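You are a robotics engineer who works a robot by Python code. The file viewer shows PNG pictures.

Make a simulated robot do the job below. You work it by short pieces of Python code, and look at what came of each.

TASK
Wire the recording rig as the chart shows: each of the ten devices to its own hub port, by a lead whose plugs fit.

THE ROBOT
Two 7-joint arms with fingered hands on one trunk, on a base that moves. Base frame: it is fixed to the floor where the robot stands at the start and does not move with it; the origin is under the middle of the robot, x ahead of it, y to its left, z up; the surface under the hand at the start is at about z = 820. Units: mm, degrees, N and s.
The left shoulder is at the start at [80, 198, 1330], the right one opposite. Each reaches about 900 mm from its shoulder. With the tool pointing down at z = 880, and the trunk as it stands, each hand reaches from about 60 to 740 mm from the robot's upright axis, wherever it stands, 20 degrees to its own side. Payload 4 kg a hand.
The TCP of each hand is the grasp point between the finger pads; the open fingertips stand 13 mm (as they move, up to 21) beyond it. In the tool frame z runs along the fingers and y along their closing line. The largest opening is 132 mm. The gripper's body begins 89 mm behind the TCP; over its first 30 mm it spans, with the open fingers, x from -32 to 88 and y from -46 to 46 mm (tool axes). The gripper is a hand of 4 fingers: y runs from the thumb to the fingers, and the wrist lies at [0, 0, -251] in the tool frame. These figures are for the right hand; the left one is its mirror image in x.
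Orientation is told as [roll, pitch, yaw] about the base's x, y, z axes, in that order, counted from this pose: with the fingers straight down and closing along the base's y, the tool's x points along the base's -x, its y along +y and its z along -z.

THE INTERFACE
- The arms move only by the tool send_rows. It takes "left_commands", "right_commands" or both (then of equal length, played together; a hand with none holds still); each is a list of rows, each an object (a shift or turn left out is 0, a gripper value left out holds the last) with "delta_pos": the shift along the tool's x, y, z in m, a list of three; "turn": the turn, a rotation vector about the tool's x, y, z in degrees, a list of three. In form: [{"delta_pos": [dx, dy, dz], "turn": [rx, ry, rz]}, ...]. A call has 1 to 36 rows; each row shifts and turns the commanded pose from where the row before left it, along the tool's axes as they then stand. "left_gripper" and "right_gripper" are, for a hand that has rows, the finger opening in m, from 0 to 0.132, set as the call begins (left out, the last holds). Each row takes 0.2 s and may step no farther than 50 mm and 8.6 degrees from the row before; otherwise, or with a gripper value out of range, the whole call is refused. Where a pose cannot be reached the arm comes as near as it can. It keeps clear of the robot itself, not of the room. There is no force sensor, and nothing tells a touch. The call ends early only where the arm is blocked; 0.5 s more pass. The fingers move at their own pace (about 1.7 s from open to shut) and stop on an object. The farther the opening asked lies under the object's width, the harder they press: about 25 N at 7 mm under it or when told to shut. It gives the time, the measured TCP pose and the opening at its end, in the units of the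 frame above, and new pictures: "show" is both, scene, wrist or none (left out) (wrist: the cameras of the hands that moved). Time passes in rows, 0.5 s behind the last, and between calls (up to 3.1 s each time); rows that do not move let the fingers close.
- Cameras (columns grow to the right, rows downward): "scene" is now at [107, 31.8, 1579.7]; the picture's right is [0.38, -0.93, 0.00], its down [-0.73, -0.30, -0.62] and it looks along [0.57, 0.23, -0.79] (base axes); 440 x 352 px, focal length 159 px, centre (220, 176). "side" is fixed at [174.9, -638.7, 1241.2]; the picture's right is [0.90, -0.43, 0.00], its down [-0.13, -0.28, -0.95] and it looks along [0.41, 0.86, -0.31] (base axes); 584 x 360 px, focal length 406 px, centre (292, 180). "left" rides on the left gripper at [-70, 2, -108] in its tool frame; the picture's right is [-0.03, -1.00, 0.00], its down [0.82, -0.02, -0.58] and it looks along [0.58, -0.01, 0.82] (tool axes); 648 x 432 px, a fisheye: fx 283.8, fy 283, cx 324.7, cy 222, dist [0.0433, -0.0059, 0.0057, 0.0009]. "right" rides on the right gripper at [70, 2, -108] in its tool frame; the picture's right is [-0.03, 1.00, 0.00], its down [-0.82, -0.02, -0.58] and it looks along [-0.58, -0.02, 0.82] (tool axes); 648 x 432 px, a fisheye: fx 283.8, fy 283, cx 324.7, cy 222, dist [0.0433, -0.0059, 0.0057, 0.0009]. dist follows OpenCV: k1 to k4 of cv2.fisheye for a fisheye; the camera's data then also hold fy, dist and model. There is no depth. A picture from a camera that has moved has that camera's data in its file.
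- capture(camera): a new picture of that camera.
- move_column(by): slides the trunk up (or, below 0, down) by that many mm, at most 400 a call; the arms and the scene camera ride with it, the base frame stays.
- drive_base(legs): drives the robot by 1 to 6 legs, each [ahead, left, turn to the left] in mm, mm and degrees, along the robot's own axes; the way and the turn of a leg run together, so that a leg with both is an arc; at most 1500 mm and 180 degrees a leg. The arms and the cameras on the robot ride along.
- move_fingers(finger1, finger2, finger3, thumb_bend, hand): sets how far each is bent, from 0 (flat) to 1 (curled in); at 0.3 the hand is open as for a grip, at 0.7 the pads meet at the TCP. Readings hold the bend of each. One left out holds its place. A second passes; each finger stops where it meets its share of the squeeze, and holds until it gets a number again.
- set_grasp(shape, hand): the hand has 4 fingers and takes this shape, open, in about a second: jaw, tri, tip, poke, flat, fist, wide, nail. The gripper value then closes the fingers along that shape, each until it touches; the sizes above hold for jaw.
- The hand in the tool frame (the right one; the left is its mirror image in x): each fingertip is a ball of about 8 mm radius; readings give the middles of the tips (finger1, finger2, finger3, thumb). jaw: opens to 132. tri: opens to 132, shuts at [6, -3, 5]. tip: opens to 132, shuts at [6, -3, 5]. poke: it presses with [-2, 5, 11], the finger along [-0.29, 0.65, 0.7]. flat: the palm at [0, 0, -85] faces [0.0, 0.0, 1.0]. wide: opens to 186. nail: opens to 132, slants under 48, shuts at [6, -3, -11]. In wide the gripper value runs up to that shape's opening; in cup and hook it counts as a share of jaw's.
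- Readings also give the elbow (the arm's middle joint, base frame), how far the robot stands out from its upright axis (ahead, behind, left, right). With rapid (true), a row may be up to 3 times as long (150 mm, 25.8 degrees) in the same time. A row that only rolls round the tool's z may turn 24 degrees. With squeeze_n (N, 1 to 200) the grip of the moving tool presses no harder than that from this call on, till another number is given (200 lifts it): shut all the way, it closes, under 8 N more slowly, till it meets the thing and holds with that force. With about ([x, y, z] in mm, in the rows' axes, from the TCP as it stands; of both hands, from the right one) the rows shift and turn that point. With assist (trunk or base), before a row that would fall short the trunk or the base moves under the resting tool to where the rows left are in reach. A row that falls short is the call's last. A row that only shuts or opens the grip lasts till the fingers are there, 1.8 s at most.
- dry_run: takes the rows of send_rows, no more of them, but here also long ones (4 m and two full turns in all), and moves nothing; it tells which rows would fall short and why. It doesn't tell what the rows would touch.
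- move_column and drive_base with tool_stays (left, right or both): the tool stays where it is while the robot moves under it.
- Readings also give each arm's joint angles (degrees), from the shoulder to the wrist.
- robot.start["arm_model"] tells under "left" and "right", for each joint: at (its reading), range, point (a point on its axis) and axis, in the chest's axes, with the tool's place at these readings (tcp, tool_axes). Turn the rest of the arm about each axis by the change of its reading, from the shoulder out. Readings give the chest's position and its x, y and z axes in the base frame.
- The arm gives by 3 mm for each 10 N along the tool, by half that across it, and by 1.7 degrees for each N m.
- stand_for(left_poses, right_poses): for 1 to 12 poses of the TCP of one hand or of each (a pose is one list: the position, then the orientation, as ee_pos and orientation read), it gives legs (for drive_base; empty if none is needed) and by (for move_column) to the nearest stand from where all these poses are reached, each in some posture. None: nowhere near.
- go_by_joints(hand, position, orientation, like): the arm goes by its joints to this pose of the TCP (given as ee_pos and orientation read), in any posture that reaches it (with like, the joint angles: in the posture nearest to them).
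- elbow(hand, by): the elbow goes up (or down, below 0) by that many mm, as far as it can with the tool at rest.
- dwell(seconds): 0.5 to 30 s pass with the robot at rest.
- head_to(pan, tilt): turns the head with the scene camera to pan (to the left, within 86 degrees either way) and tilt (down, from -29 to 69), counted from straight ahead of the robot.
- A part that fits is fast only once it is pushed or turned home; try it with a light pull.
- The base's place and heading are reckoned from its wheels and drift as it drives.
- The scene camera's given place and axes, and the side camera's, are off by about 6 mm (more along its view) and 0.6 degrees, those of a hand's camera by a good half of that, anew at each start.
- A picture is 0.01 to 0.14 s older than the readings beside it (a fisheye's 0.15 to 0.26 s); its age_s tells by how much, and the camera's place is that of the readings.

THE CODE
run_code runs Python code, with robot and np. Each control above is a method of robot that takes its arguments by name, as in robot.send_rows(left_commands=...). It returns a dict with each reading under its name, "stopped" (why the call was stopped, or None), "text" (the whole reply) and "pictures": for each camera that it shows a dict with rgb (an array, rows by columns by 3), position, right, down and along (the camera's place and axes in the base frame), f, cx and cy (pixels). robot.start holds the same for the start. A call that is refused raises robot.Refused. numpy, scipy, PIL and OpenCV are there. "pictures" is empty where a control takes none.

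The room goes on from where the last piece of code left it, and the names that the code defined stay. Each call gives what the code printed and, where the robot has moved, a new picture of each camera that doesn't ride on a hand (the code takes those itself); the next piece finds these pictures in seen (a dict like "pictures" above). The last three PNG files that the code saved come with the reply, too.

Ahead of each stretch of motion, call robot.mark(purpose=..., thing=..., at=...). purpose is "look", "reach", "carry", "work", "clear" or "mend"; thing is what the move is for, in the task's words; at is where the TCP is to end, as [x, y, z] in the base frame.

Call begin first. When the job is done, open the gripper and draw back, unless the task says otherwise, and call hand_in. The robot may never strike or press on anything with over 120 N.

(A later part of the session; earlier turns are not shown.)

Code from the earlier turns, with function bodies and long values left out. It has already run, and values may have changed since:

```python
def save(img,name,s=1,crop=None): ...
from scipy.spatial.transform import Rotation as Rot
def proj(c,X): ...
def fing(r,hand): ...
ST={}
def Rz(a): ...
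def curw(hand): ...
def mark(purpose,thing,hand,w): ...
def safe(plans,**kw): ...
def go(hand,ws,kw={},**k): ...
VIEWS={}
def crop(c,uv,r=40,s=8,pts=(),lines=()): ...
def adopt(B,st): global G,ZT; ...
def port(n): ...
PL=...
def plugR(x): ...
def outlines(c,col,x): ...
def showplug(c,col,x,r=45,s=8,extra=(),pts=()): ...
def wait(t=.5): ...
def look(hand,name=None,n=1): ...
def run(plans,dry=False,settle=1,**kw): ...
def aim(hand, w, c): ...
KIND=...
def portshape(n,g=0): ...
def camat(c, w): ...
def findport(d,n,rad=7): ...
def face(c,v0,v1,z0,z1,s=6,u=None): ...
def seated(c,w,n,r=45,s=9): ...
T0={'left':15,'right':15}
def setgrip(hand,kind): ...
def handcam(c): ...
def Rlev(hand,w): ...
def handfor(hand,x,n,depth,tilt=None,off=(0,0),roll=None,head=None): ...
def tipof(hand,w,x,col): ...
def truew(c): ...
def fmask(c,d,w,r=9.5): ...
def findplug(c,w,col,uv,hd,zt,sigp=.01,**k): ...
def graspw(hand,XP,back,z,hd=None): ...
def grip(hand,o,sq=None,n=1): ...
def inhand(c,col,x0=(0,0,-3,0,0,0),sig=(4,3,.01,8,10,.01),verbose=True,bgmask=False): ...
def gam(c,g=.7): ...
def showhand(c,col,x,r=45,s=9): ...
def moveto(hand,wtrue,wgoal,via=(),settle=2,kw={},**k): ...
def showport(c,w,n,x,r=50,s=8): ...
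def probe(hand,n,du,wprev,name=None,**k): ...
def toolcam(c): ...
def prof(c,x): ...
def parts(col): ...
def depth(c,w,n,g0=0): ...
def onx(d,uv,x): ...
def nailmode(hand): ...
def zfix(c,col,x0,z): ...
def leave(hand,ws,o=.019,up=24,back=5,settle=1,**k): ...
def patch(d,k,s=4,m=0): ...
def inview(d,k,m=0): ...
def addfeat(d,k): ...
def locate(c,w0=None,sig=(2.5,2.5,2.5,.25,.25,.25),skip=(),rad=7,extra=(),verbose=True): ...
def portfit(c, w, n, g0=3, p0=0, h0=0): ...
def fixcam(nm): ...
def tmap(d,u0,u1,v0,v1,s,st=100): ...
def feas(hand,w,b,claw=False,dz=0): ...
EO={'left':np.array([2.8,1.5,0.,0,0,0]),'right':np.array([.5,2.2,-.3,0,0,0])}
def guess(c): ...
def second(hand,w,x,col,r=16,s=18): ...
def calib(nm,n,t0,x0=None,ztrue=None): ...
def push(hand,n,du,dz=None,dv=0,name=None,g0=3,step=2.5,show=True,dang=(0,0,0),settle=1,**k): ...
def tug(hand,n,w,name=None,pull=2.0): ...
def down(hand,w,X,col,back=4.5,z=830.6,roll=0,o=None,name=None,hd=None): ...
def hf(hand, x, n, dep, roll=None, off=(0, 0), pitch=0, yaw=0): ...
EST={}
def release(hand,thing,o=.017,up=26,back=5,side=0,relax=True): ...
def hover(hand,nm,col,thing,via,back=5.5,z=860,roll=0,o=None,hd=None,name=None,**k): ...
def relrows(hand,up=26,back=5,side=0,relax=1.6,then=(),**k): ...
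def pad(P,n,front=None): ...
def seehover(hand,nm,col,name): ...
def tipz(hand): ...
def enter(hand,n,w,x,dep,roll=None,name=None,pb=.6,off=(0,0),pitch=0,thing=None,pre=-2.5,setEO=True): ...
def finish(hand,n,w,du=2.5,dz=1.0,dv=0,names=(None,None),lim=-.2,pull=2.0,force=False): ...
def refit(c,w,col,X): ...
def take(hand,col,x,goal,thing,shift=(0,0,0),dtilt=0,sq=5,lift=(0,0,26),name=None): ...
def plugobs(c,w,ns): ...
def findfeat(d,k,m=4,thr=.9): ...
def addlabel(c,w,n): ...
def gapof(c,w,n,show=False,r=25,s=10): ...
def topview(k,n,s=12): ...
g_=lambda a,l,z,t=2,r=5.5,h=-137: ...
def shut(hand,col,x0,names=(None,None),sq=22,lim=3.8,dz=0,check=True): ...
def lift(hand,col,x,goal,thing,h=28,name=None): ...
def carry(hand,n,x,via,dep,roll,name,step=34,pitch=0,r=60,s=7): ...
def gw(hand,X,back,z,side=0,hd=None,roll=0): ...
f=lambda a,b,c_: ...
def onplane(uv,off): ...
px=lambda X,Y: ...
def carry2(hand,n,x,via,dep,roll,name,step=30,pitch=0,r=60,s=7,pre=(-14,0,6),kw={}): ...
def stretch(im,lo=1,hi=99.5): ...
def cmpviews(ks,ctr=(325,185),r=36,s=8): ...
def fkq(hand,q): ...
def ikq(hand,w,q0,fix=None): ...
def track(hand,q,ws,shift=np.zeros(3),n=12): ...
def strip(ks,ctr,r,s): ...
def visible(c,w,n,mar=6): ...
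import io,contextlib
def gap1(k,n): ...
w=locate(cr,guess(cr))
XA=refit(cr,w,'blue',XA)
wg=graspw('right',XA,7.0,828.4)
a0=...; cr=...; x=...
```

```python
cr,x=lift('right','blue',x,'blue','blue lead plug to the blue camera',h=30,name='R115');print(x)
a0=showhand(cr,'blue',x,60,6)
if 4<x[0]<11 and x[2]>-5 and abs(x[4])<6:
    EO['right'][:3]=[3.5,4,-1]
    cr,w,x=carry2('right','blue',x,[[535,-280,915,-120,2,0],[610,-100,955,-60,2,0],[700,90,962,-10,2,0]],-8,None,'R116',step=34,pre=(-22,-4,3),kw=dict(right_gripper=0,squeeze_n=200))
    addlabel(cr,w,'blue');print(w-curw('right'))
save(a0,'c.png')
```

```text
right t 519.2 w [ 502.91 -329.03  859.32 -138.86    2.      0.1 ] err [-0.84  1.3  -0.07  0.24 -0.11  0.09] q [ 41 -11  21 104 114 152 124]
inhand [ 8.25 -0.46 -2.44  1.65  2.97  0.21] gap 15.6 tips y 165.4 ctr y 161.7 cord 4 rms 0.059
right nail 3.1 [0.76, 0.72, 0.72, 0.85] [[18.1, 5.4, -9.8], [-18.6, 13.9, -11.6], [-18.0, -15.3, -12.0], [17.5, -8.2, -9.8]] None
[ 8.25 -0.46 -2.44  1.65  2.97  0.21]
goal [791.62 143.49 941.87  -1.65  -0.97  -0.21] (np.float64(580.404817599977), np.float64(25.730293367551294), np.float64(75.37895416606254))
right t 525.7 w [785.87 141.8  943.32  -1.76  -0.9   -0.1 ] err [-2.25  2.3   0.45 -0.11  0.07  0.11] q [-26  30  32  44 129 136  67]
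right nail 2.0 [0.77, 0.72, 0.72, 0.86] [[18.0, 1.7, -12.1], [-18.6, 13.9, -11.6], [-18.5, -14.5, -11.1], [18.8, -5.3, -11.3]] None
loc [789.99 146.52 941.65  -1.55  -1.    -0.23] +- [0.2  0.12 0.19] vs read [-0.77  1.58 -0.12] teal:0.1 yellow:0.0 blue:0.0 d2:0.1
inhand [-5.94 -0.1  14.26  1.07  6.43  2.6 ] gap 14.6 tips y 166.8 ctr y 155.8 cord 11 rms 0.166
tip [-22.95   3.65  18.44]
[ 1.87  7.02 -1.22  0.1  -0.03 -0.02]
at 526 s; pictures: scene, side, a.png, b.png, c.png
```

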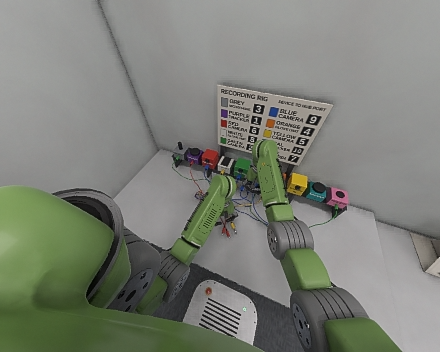

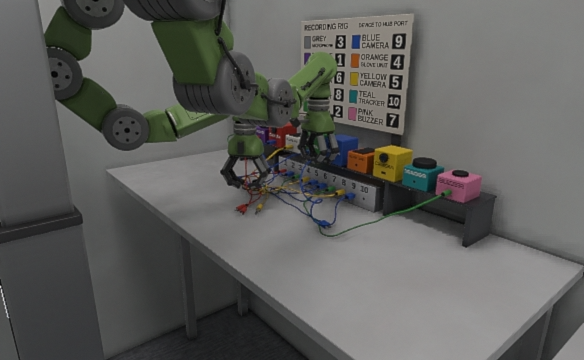

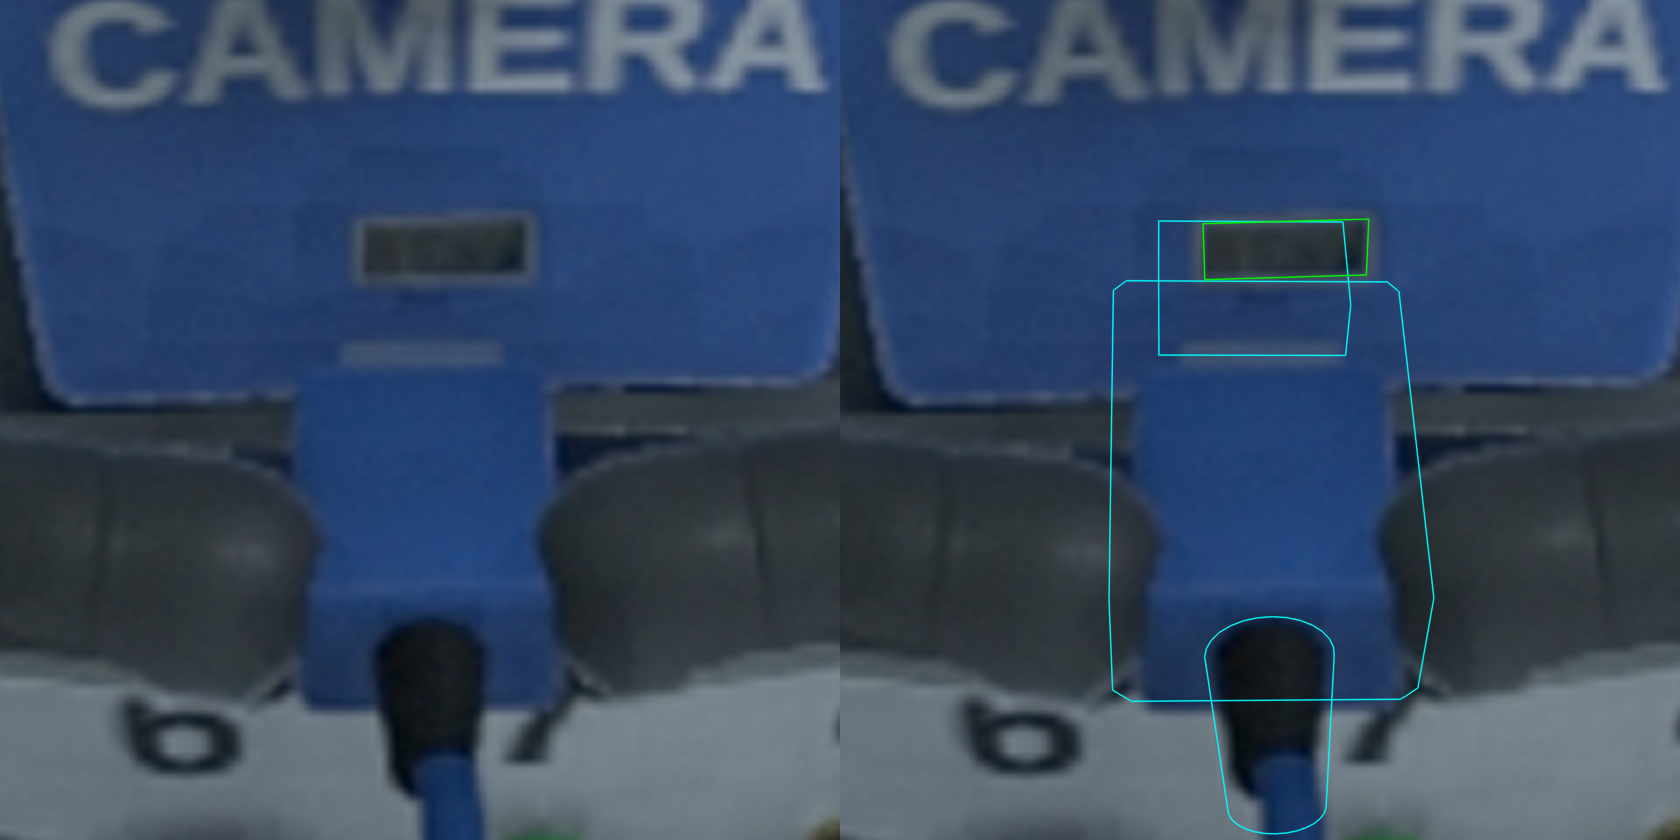

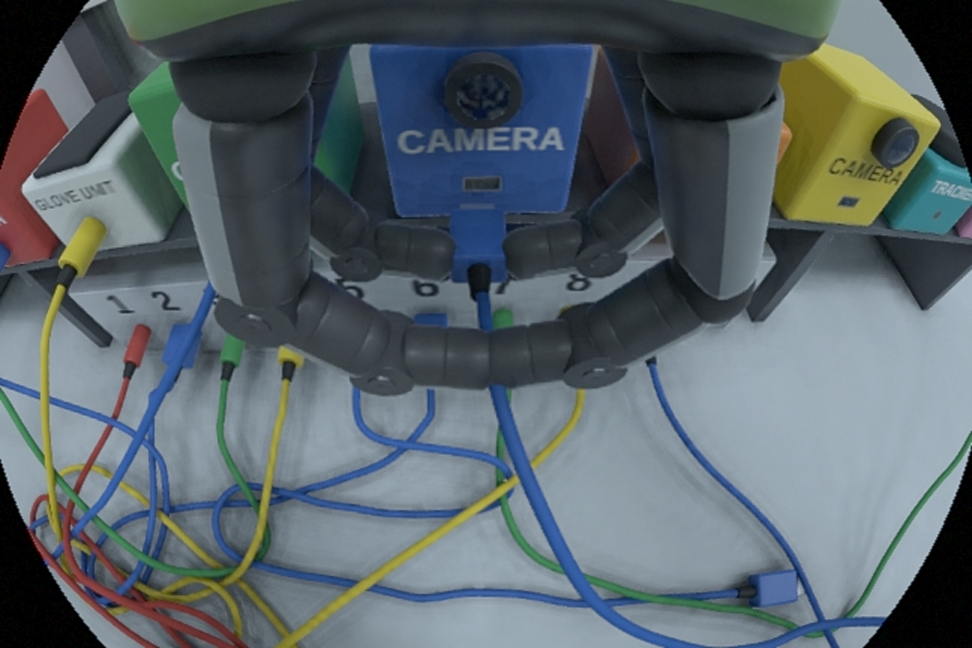

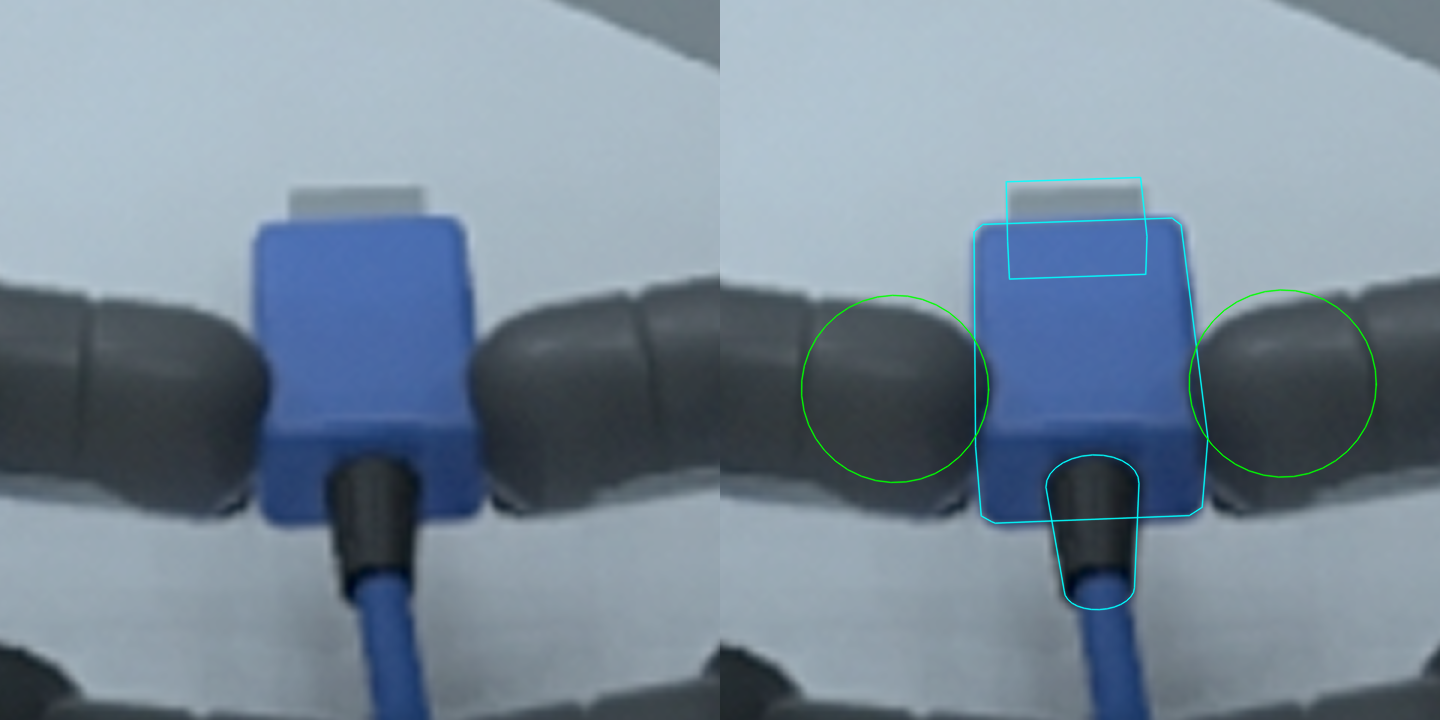

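```python
import inspect
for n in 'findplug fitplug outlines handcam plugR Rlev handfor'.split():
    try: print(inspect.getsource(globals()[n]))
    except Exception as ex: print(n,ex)
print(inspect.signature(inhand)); print(PL)
save(cmpviews(['R115','R116'],(325,180),45,9),'a.png')
save(gam(VIEWS['R116'])['rgb'],'b.png',1.5)
```

```text
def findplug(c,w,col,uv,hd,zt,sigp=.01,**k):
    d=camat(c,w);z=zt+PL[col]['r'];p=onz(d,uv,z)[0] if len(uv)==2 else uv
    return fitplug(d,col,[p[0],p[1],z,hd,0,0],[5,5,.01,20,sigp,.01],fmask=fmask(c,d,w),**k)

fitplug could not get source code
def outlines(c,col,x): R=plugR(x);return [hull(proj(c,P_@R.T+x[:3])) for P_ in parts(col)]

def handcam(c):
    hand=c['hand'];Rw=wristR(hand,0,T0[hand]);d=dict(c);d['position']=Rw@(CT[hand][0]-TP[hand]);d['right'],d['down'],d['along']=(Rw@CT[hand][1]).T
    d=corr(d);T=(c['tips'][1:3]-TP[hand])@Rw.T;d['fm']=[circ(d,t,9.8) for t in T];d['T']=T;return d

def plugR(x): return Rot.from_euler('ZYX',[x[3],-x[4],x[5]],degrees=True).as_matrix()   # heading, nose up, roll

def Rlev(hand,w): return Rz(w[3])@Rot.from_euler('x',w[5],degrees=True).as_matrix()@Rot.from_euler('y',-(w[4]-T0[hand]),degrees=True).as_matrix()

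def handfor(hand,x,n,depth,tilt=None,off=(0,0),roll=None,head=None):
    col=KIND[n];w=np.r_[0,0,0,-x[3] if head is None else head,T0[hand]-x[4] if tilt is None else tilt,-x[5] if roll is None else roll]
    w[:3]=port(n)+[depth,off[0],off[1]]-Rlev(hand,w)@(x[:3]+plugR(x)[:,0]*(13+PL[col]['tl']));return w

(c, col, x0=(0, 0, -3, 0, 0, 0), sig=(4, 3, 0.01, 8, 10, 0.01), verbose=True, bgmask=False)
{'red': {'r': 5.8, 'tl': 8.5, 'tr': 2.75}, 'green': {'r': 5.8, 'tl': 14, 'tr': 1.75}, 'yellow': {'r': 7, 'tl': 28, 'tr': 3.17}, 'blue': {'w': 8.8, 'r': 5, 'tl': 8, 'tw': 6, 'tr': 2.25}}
at 526 s; pictures: a.png, b.png
```

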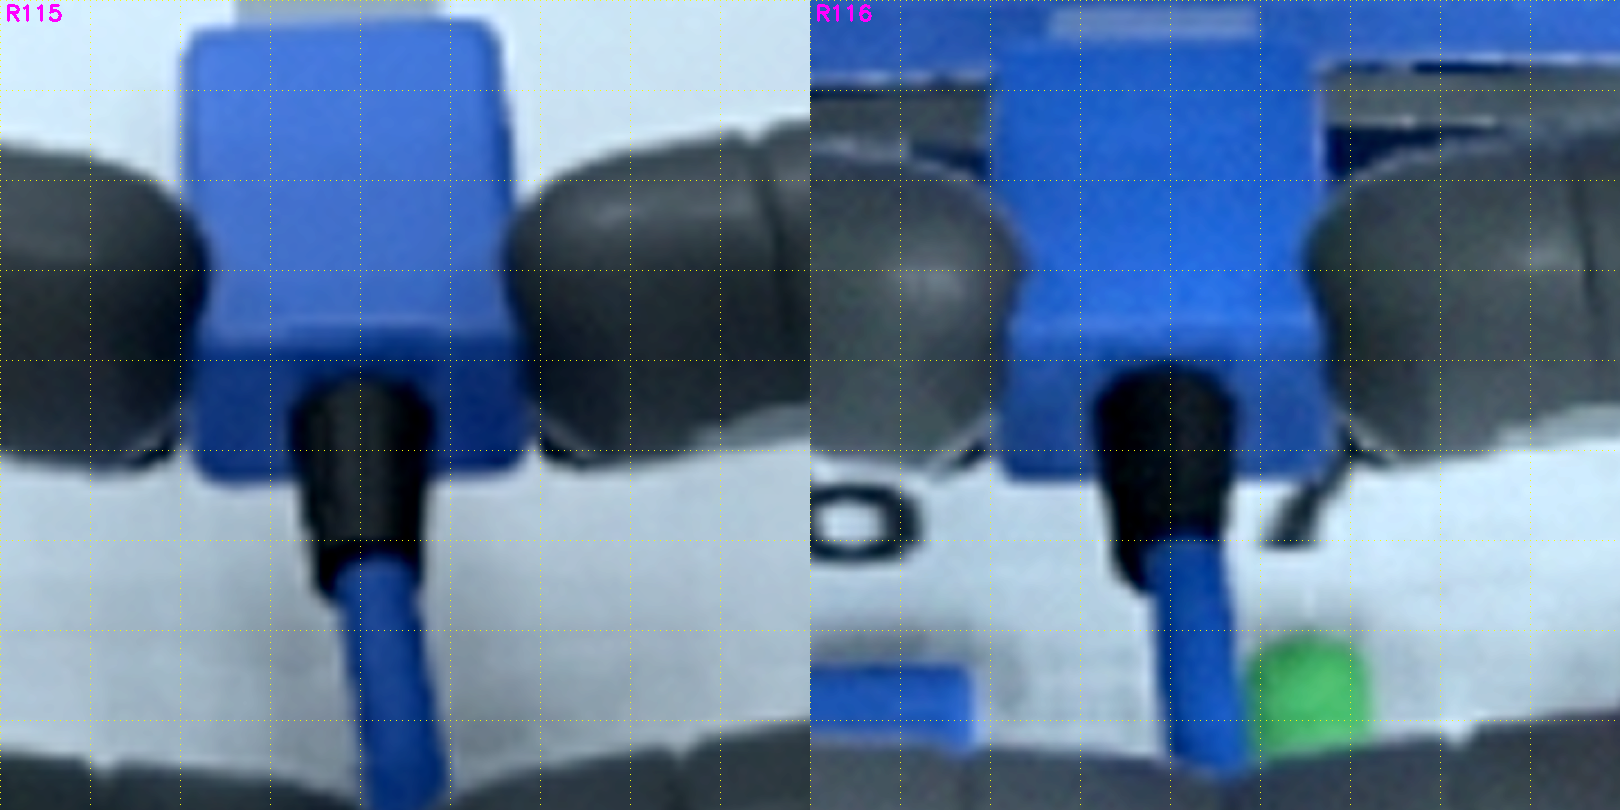

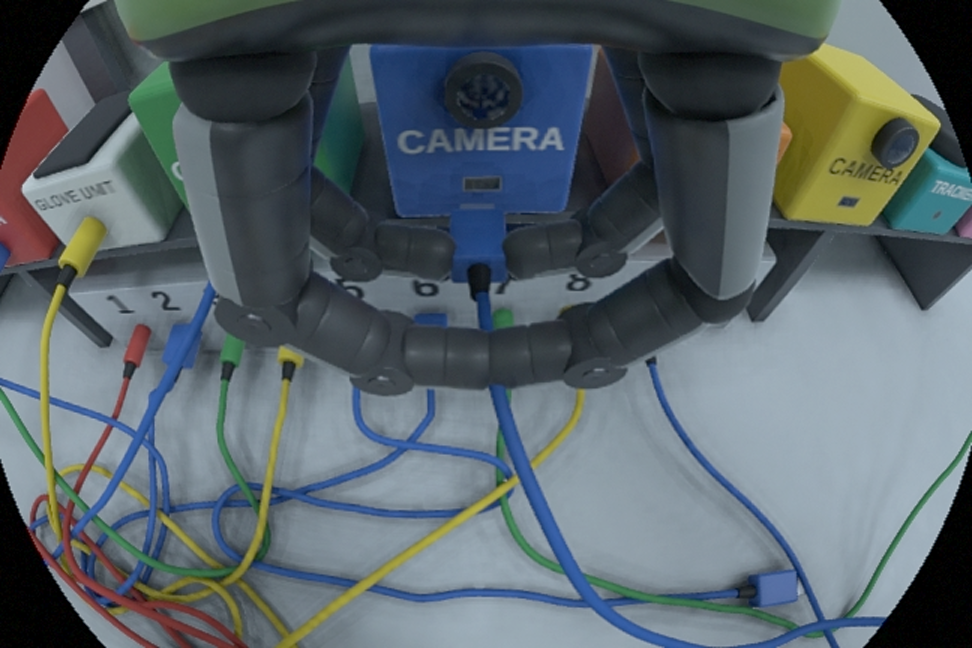

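```python
xl=np.array([8.25,-0.46,-2.44,1.65,2.97,0.21])
c=VIEWS['R116'];w=c['w'];print(w)
def ov(k,x,ctr=(319,140),r=26,s=15,port_=None):
    c=VIEWS[k];d=gam(handcam(c));ls=[(np.r_[o,o[:1]],(0,255,255)) for o in outlines(d,'blue',x)]
    if port_: 
        dd=camat(c,c['w']);ls.append((proj(dd,np.r_[portshape(port_),portshape(port_)[:1]]),(0,255,0)))
    return np.hstack([stretch(crop(d,ctr,r,s)),crop(d,ctr,r,s,[],ls)])
save(np.vstack([ov('R115',xl),ov('R116',xl,port_='blue')]),'a.png')
```

```text
[789.99 146.52 941.65  -1.55  -1.    -0.23]
at 526 s; pictures: a.png
```

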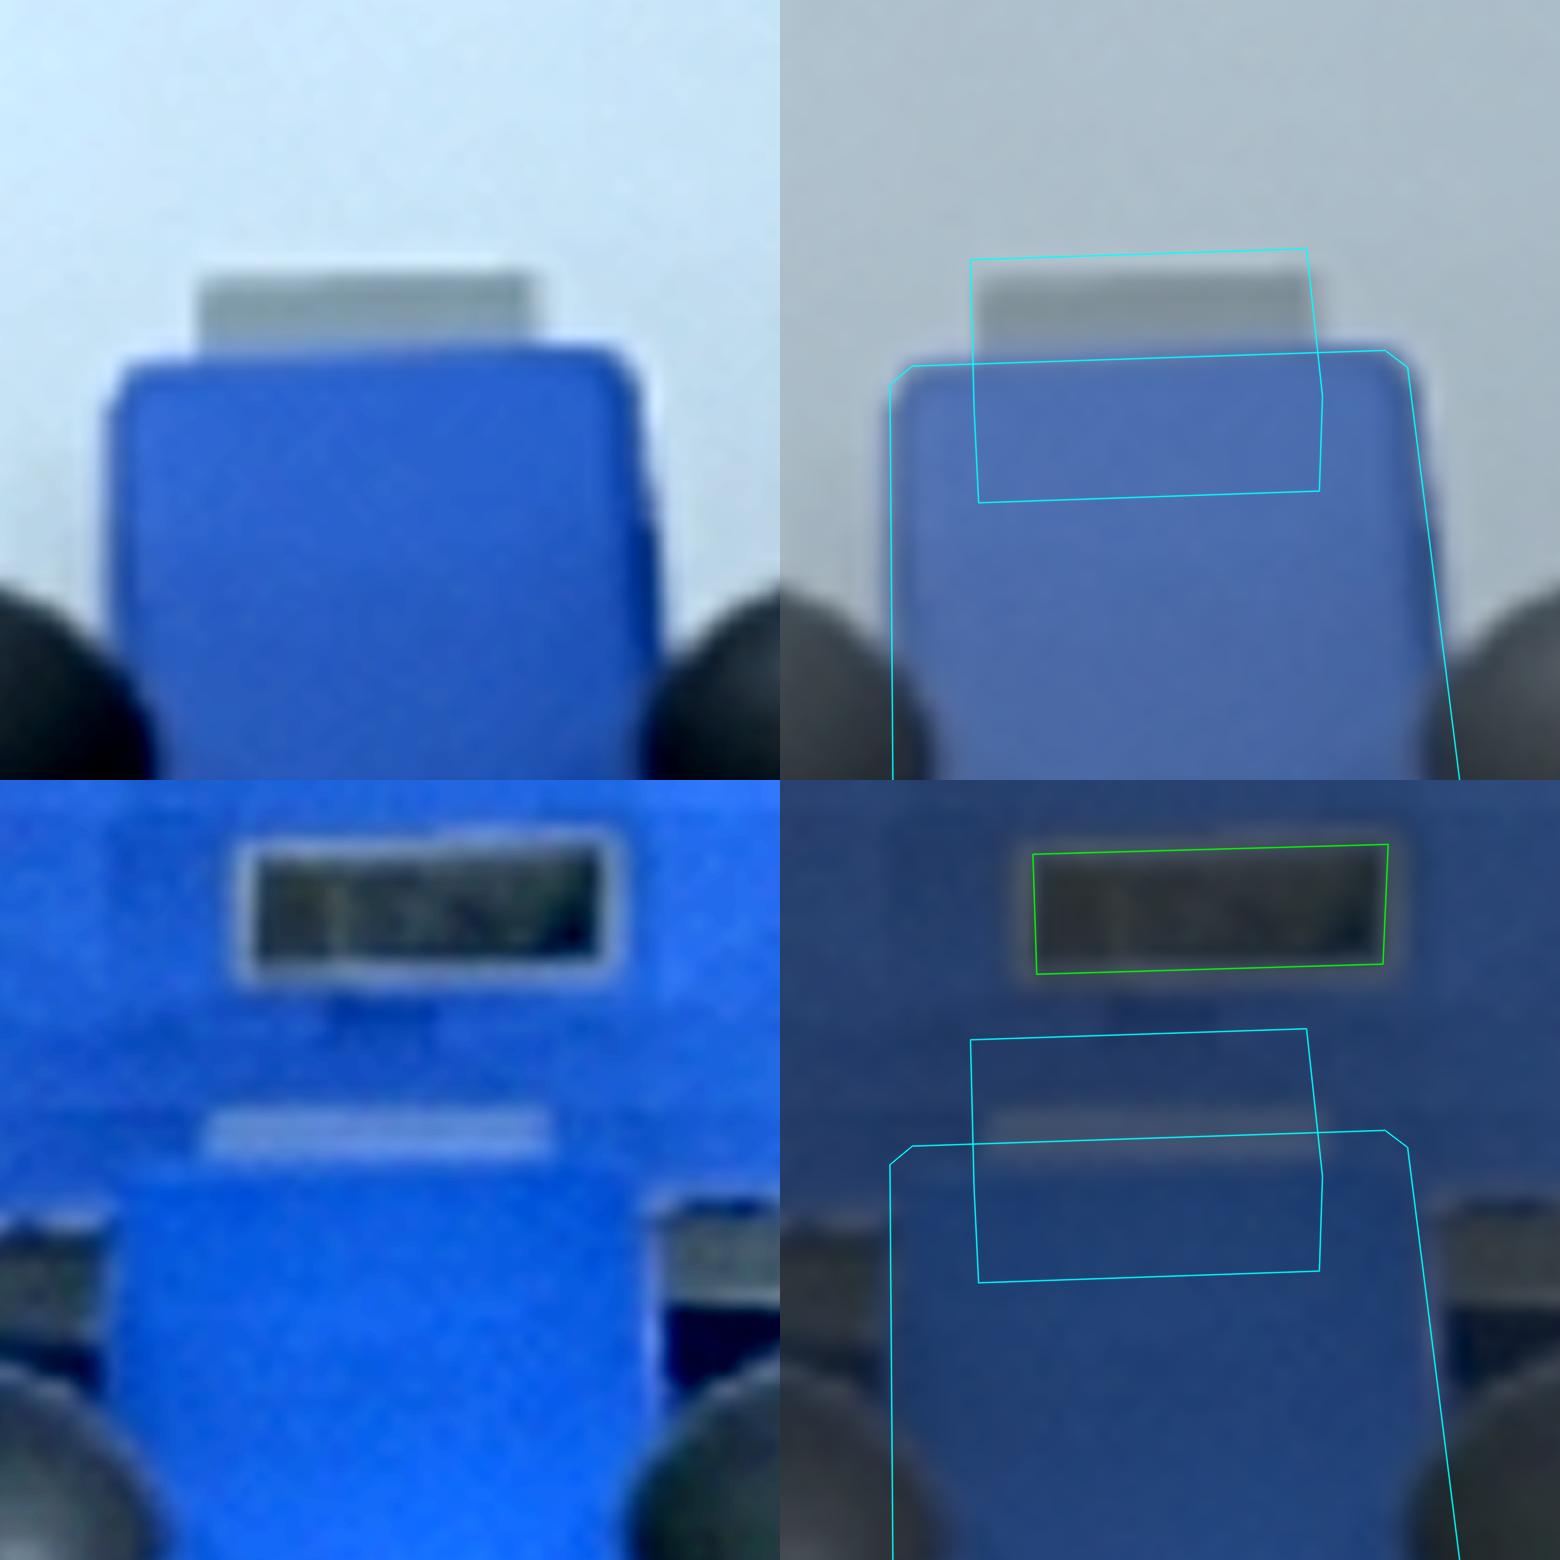

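```python
d=handcam(VIEWS['R116'])
Fp=np.array([[21,0,2.25],[13,0,4.6],[-12.6,0,4.7],[-13,0,-4.6],[-23,0,2.6]])
def fp(x): return proj(d,Fp@plugR(x).T+x[:3])
print(fp(xl))
# column profiles through the middle
import scipy.ndimage as ndi
for k in ['R115','R116']:
    im=VIEWS[k]['rgb'].astype(float)
    p=im[125:200,311:328].mean(1)
    print(k,[ (125+i,int(p[i,0]),int(p[i,2])) for i in range(3,20)])
    p=(im[165:195,304:309].mean(1)+im[165:195,330:335].mean(1))/2
    print(k,[ (165+i,int(p[i,0]),int(p[i,2])) for i in range(0,30)])
for dp in [-3,-6,-8,-10]:
    x2=xl.copy();x2[4]+=dp;x2[:3]=Rot.from_euler('y',-dp,degrees=True).apply(xl[:3]);print(dp,x2.round(2),(fp(x2)-fp(xl))[:,1].round(2))
for j in (0,2):
    x2=xl.copy();x2[j]+=1;print(j,(fp(x2)-fp(xl))[:,1].round(2))
```

```text
[[316.91 130.92]
 [317.54 137.38]
 [320.04 174.58]
 [320.08 188.08]
 [321.24 195.67]]
R115 [(128, 145, 181), (129, 145, 181), (130, 147, 182), (131, 147, 181), (132, 110, 141), (133, 95, 124), (134, 95, 123), (135, 95, 129), (136, 89, 140), (137, 67, 143), (138, 50, 146), (139, 45, 150), (140, 45, 152), (141, 45, 151), (142, 45, 151), (143, 45, 151), (144, 45, 150)]
R115 [(165, 40, 122), (166, 40, 121), (167, 39, 121), (168, 38, 120), (169, 39, 119), (170, 40, 118), (171, 39, 114), (172, 30, 101), (173, 22, 88), (174, 17, 80), (175, 17, 77), (176, 17, 76), (177, 18, 76), (178, 17, 75), (179, 16, 73), (180, 17, 74), (181, 17, 74), (182, 17, 74), (183, 17, 75), (184, 17, 75), (185, 17, 75), (186, 17, 73), (187, 30, 80), (188, 63, 106), (189, 103, 138), (190, 113, 143), (191, 112, 140), (192, 110, 138), (193, 109, 137), (194, 108, 136)]
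R116 [(128, 18, 63), (129, 14, 65), (130, 15, 68), (131, 15, 68), (132, 15, 69), (133, 15, 69), (134, 16, 68), (135, 21, 69), (136, 32, 75), (137, 33, 75), (138, 34, 81), (139, 23, 78), (140, 15, 76), (141, 13, 78), (142, 13, 79), (143, 13, 80), (144, 13, 81)]
R116 [(165, 14, 79), (166, 14, 81), (167, 14, 83), (168, 14, 83), (169, 16, 86), (170, 20, 88), (171, 19, 85), (172, 16, 80), (173, 15, 74), (174, 13, 69), (175, 13, 66), (176, 14, 65), (177, 14, 63), (178, 13, 61), (179, 13, 59), (180, 12, 57), (181, 12, 57), (182, 12, 57), (183, 12, 58), (184, 12, 57), (185, 12, 57), (186, 12, 55), (187, 15, 54), (188, 36, 69), (189, 67, 92), (190, 63, 84), (191, 58, 78), (192, 54, 73), (193, 51, 70), (194, 49, 68)]
-3 [ 8.11 -0.46 -2.87  1.65 -0.03  0.21] [ 2.24  1.53 -0.51  0.28 -1.09]
-6 [ 7.95 -0.46 -3.29  1.65 -3.03  0.21] [ 4.53  3.13 -1.03  0.51 -2.27]
-8 [ 7.83 -0.46 -3.56  1.65 -5.03  0.21] [ 6.09  4.22 -1.38  0.64 -3.1 ]
-10 [ 7.7  -0.46 -3.84  1.65 -7.03  0.21] [ 7.68  5.34 -1.74  0.75 -3.97]
0 [-1.11 -1.2  -1.57 -1.56 -1.75]
2 [-1.49 -1.54 -1.55 -1.4  -1.48]
at 526 s; pictures: none, as the robot has not moved
```

```python
x=np.array([8.0,-0.46,-3.1,0.7,-1.6,0.21]);print((fp(x)-fp(xl)).round(2))
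print('tip now',tipof('right',w,x,'blue')-port('blue'))
wg=hf('right',x-[0,0,0,0,.6,0],'blue',-4.5,roll=-0.2);print(wg,wg-w)
mark('carry','blue USB lead to the blue camera','right',wg)
moveto('right',w,wg,step=3.5,ang=2,settle=2)
c=look('right','R117');w=locate(c,guess(c));print('tip',tipof('right',w,x,'blue')-port('blue'))
save(ov('R117',x,port_='blue'),'a.png');save(cmpviews(['R116','R117'],(325,170),45,9),'b.png')
```

```text
[[ 0.69  3.46]
 [ 0.44  2.4 ]
 [-0.49 -0.7 ]
 [-0.41  0.49]
 [-0.9  -1.6 ]]
tip now [-9.99  2.73 -2.56]
[795.11 143.36 941.8   -0.7    4.2   -0.2 ] [ 5.12 -3.16  0.16  0.85  5.2   0.03]
right t 527.0 w [793.16 137.4  942.99  -0.91   4.2   -0.6 ] err [-0.09  1.06 -0.04 -0.11 -0.03 -0.42] q [-26  26  32  50 129 132  68]
loc [796.46 140.62 941.98  -0.82   4.09  -0.54] +- [0.17 0.11 0.13] vs read [-0.87 -0.12  0.05] teal:0.1 yellow:0.0 d1:0.1 d2:0.1 tblueL:0.1 tblueR:0.1
tip [-3.16 -2.81  0.35]
at 527 s; pictures: scene, side, a.png, b.png
```

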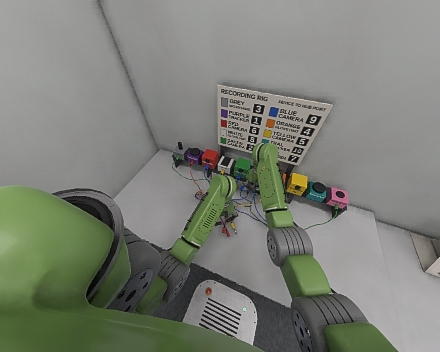

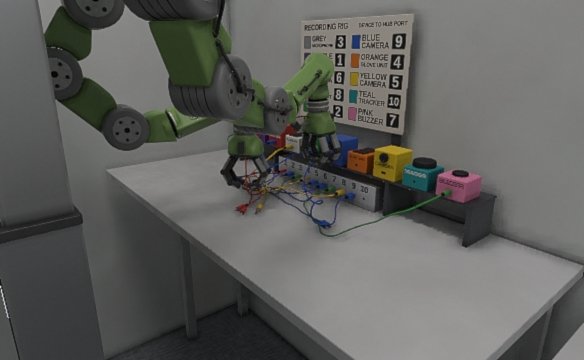

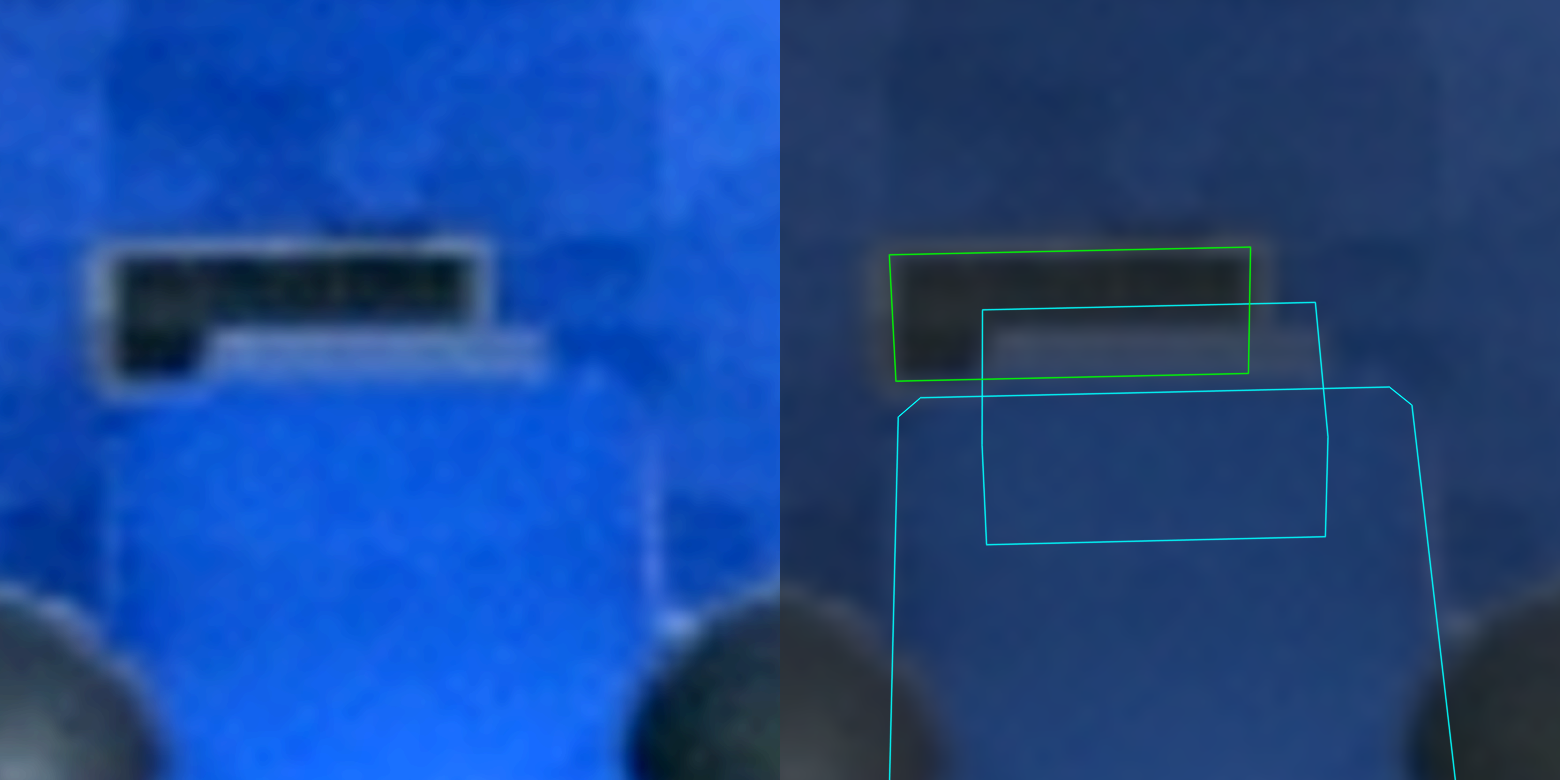

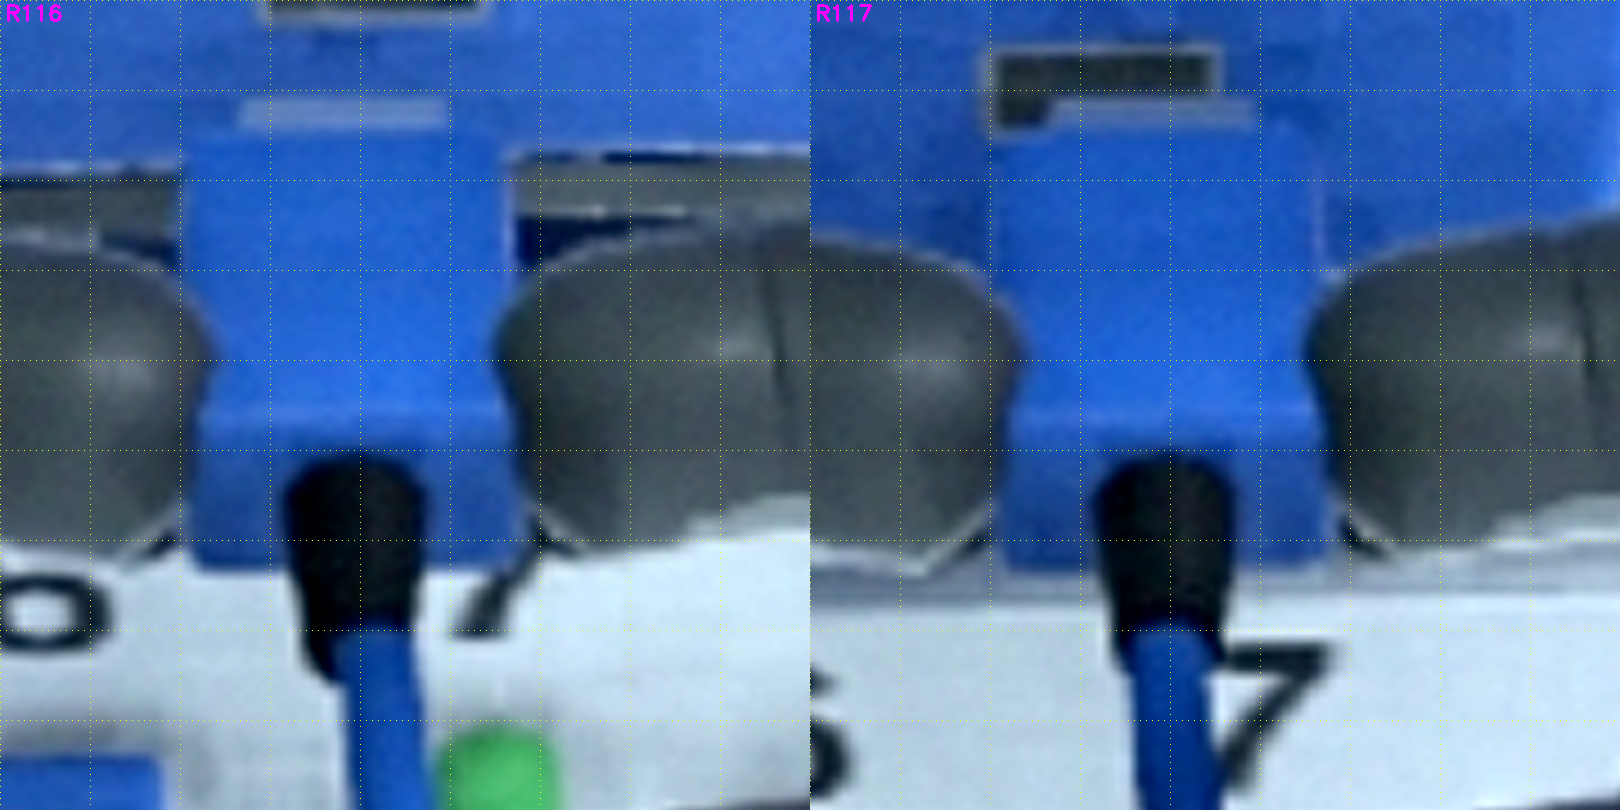

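```python
go('right',[curw('right')+[1.8,3.3,0.0,0,0,.3]],step=3.5,kw=dict(settle=2))
c=look('right','R118');w=locate(c,guess(c),skip=['blue']);print('tip',tipof('right',w,x,'blue')-port('blue'),'e',w-curw('right'))
save(ov('R118',x,port_='blue'),'a.png')
```

```text
right t 528.1 w [794.76 140.7  942.45  -0.76   4.4    0.1 ] err [-0.28  1.06 -0.58  0.04  0.17 -0.02] q [-26  27  32  50 130 131  69]
loc [798.16 144.4  942.3   -0.78   4.45   0.09] +- [0.2  0.11 0.13] vs read [-0.46  0.09  0.71] h10:0.2 yellow:0.1 d2:0.2 tblueL:0.1 tblueR:0.1
tip [-1.44  1.01  0.84] e [ 3.12  4.76 -0.73  0.01  0.22 -0.03]
at 528 s; pictures: scene, side, a.png
```

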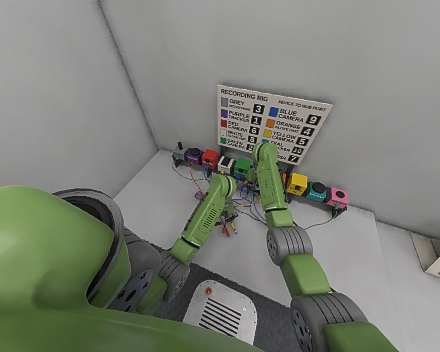

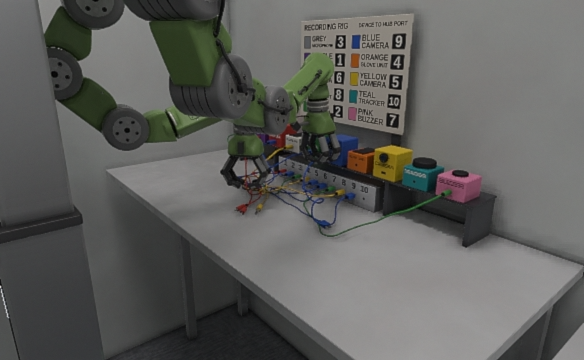

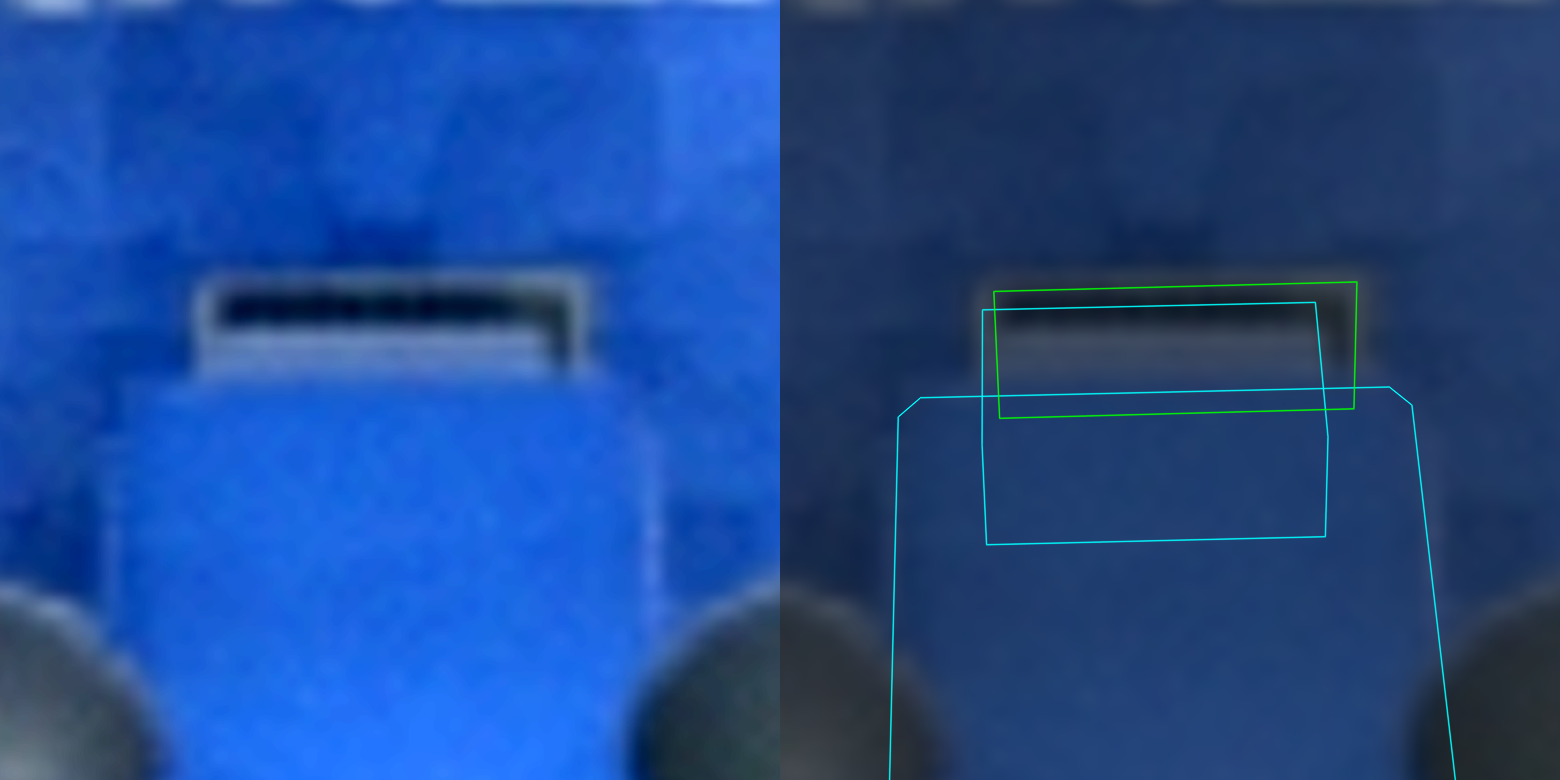

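```python
EO['right'][:3]=(w-curw('right'))[:3]
mark('work','blue USB lead into the blue camera','right',w+[9.5,-.8,0,0,0,0])
go('right',[curw('right')+[.5,-.9,-.2,0,0,0],curw('right')+[6.5,-.9,-.2,0,0,0]],step=2.5,kw=dict(settle=1))
c=look('right','R119');w=locate(c,guess(c),skip=['blue']);print('tip',tipof('right',w,x,'blue')-port('blue'),'give',(w-curw('right')-EO['right'])[:3])
save(ov('R119',x,port_='blue'),'a.png');save(cmpviews(['R118','R119'],(325,170),45,9),'b.png')
```

```text
right t 529.2 w [798.47 139.64 941.79  -0.96   4.2    0.1 ] err [-3.07  0.91 -1.04 -0.16 -0.03 -0.02] q [-26  28  30  49 131 130  70]
loc [802.76 143.31 941.3   -0.81   4.3    0.03] +- [0.16 0.11 0.11] vs read [-0.91 -0.53 -0.12] h10:0.1 yellow:0.1 d1:0.2 d2:0.1 tblueL:0.1 tblueR:0.1
tip [ 3.15 -0.1  -0.23] give [-1.9  -0.19 -0.8 ]
at 529 s; pictures: scene, side, a.png, b.png
```

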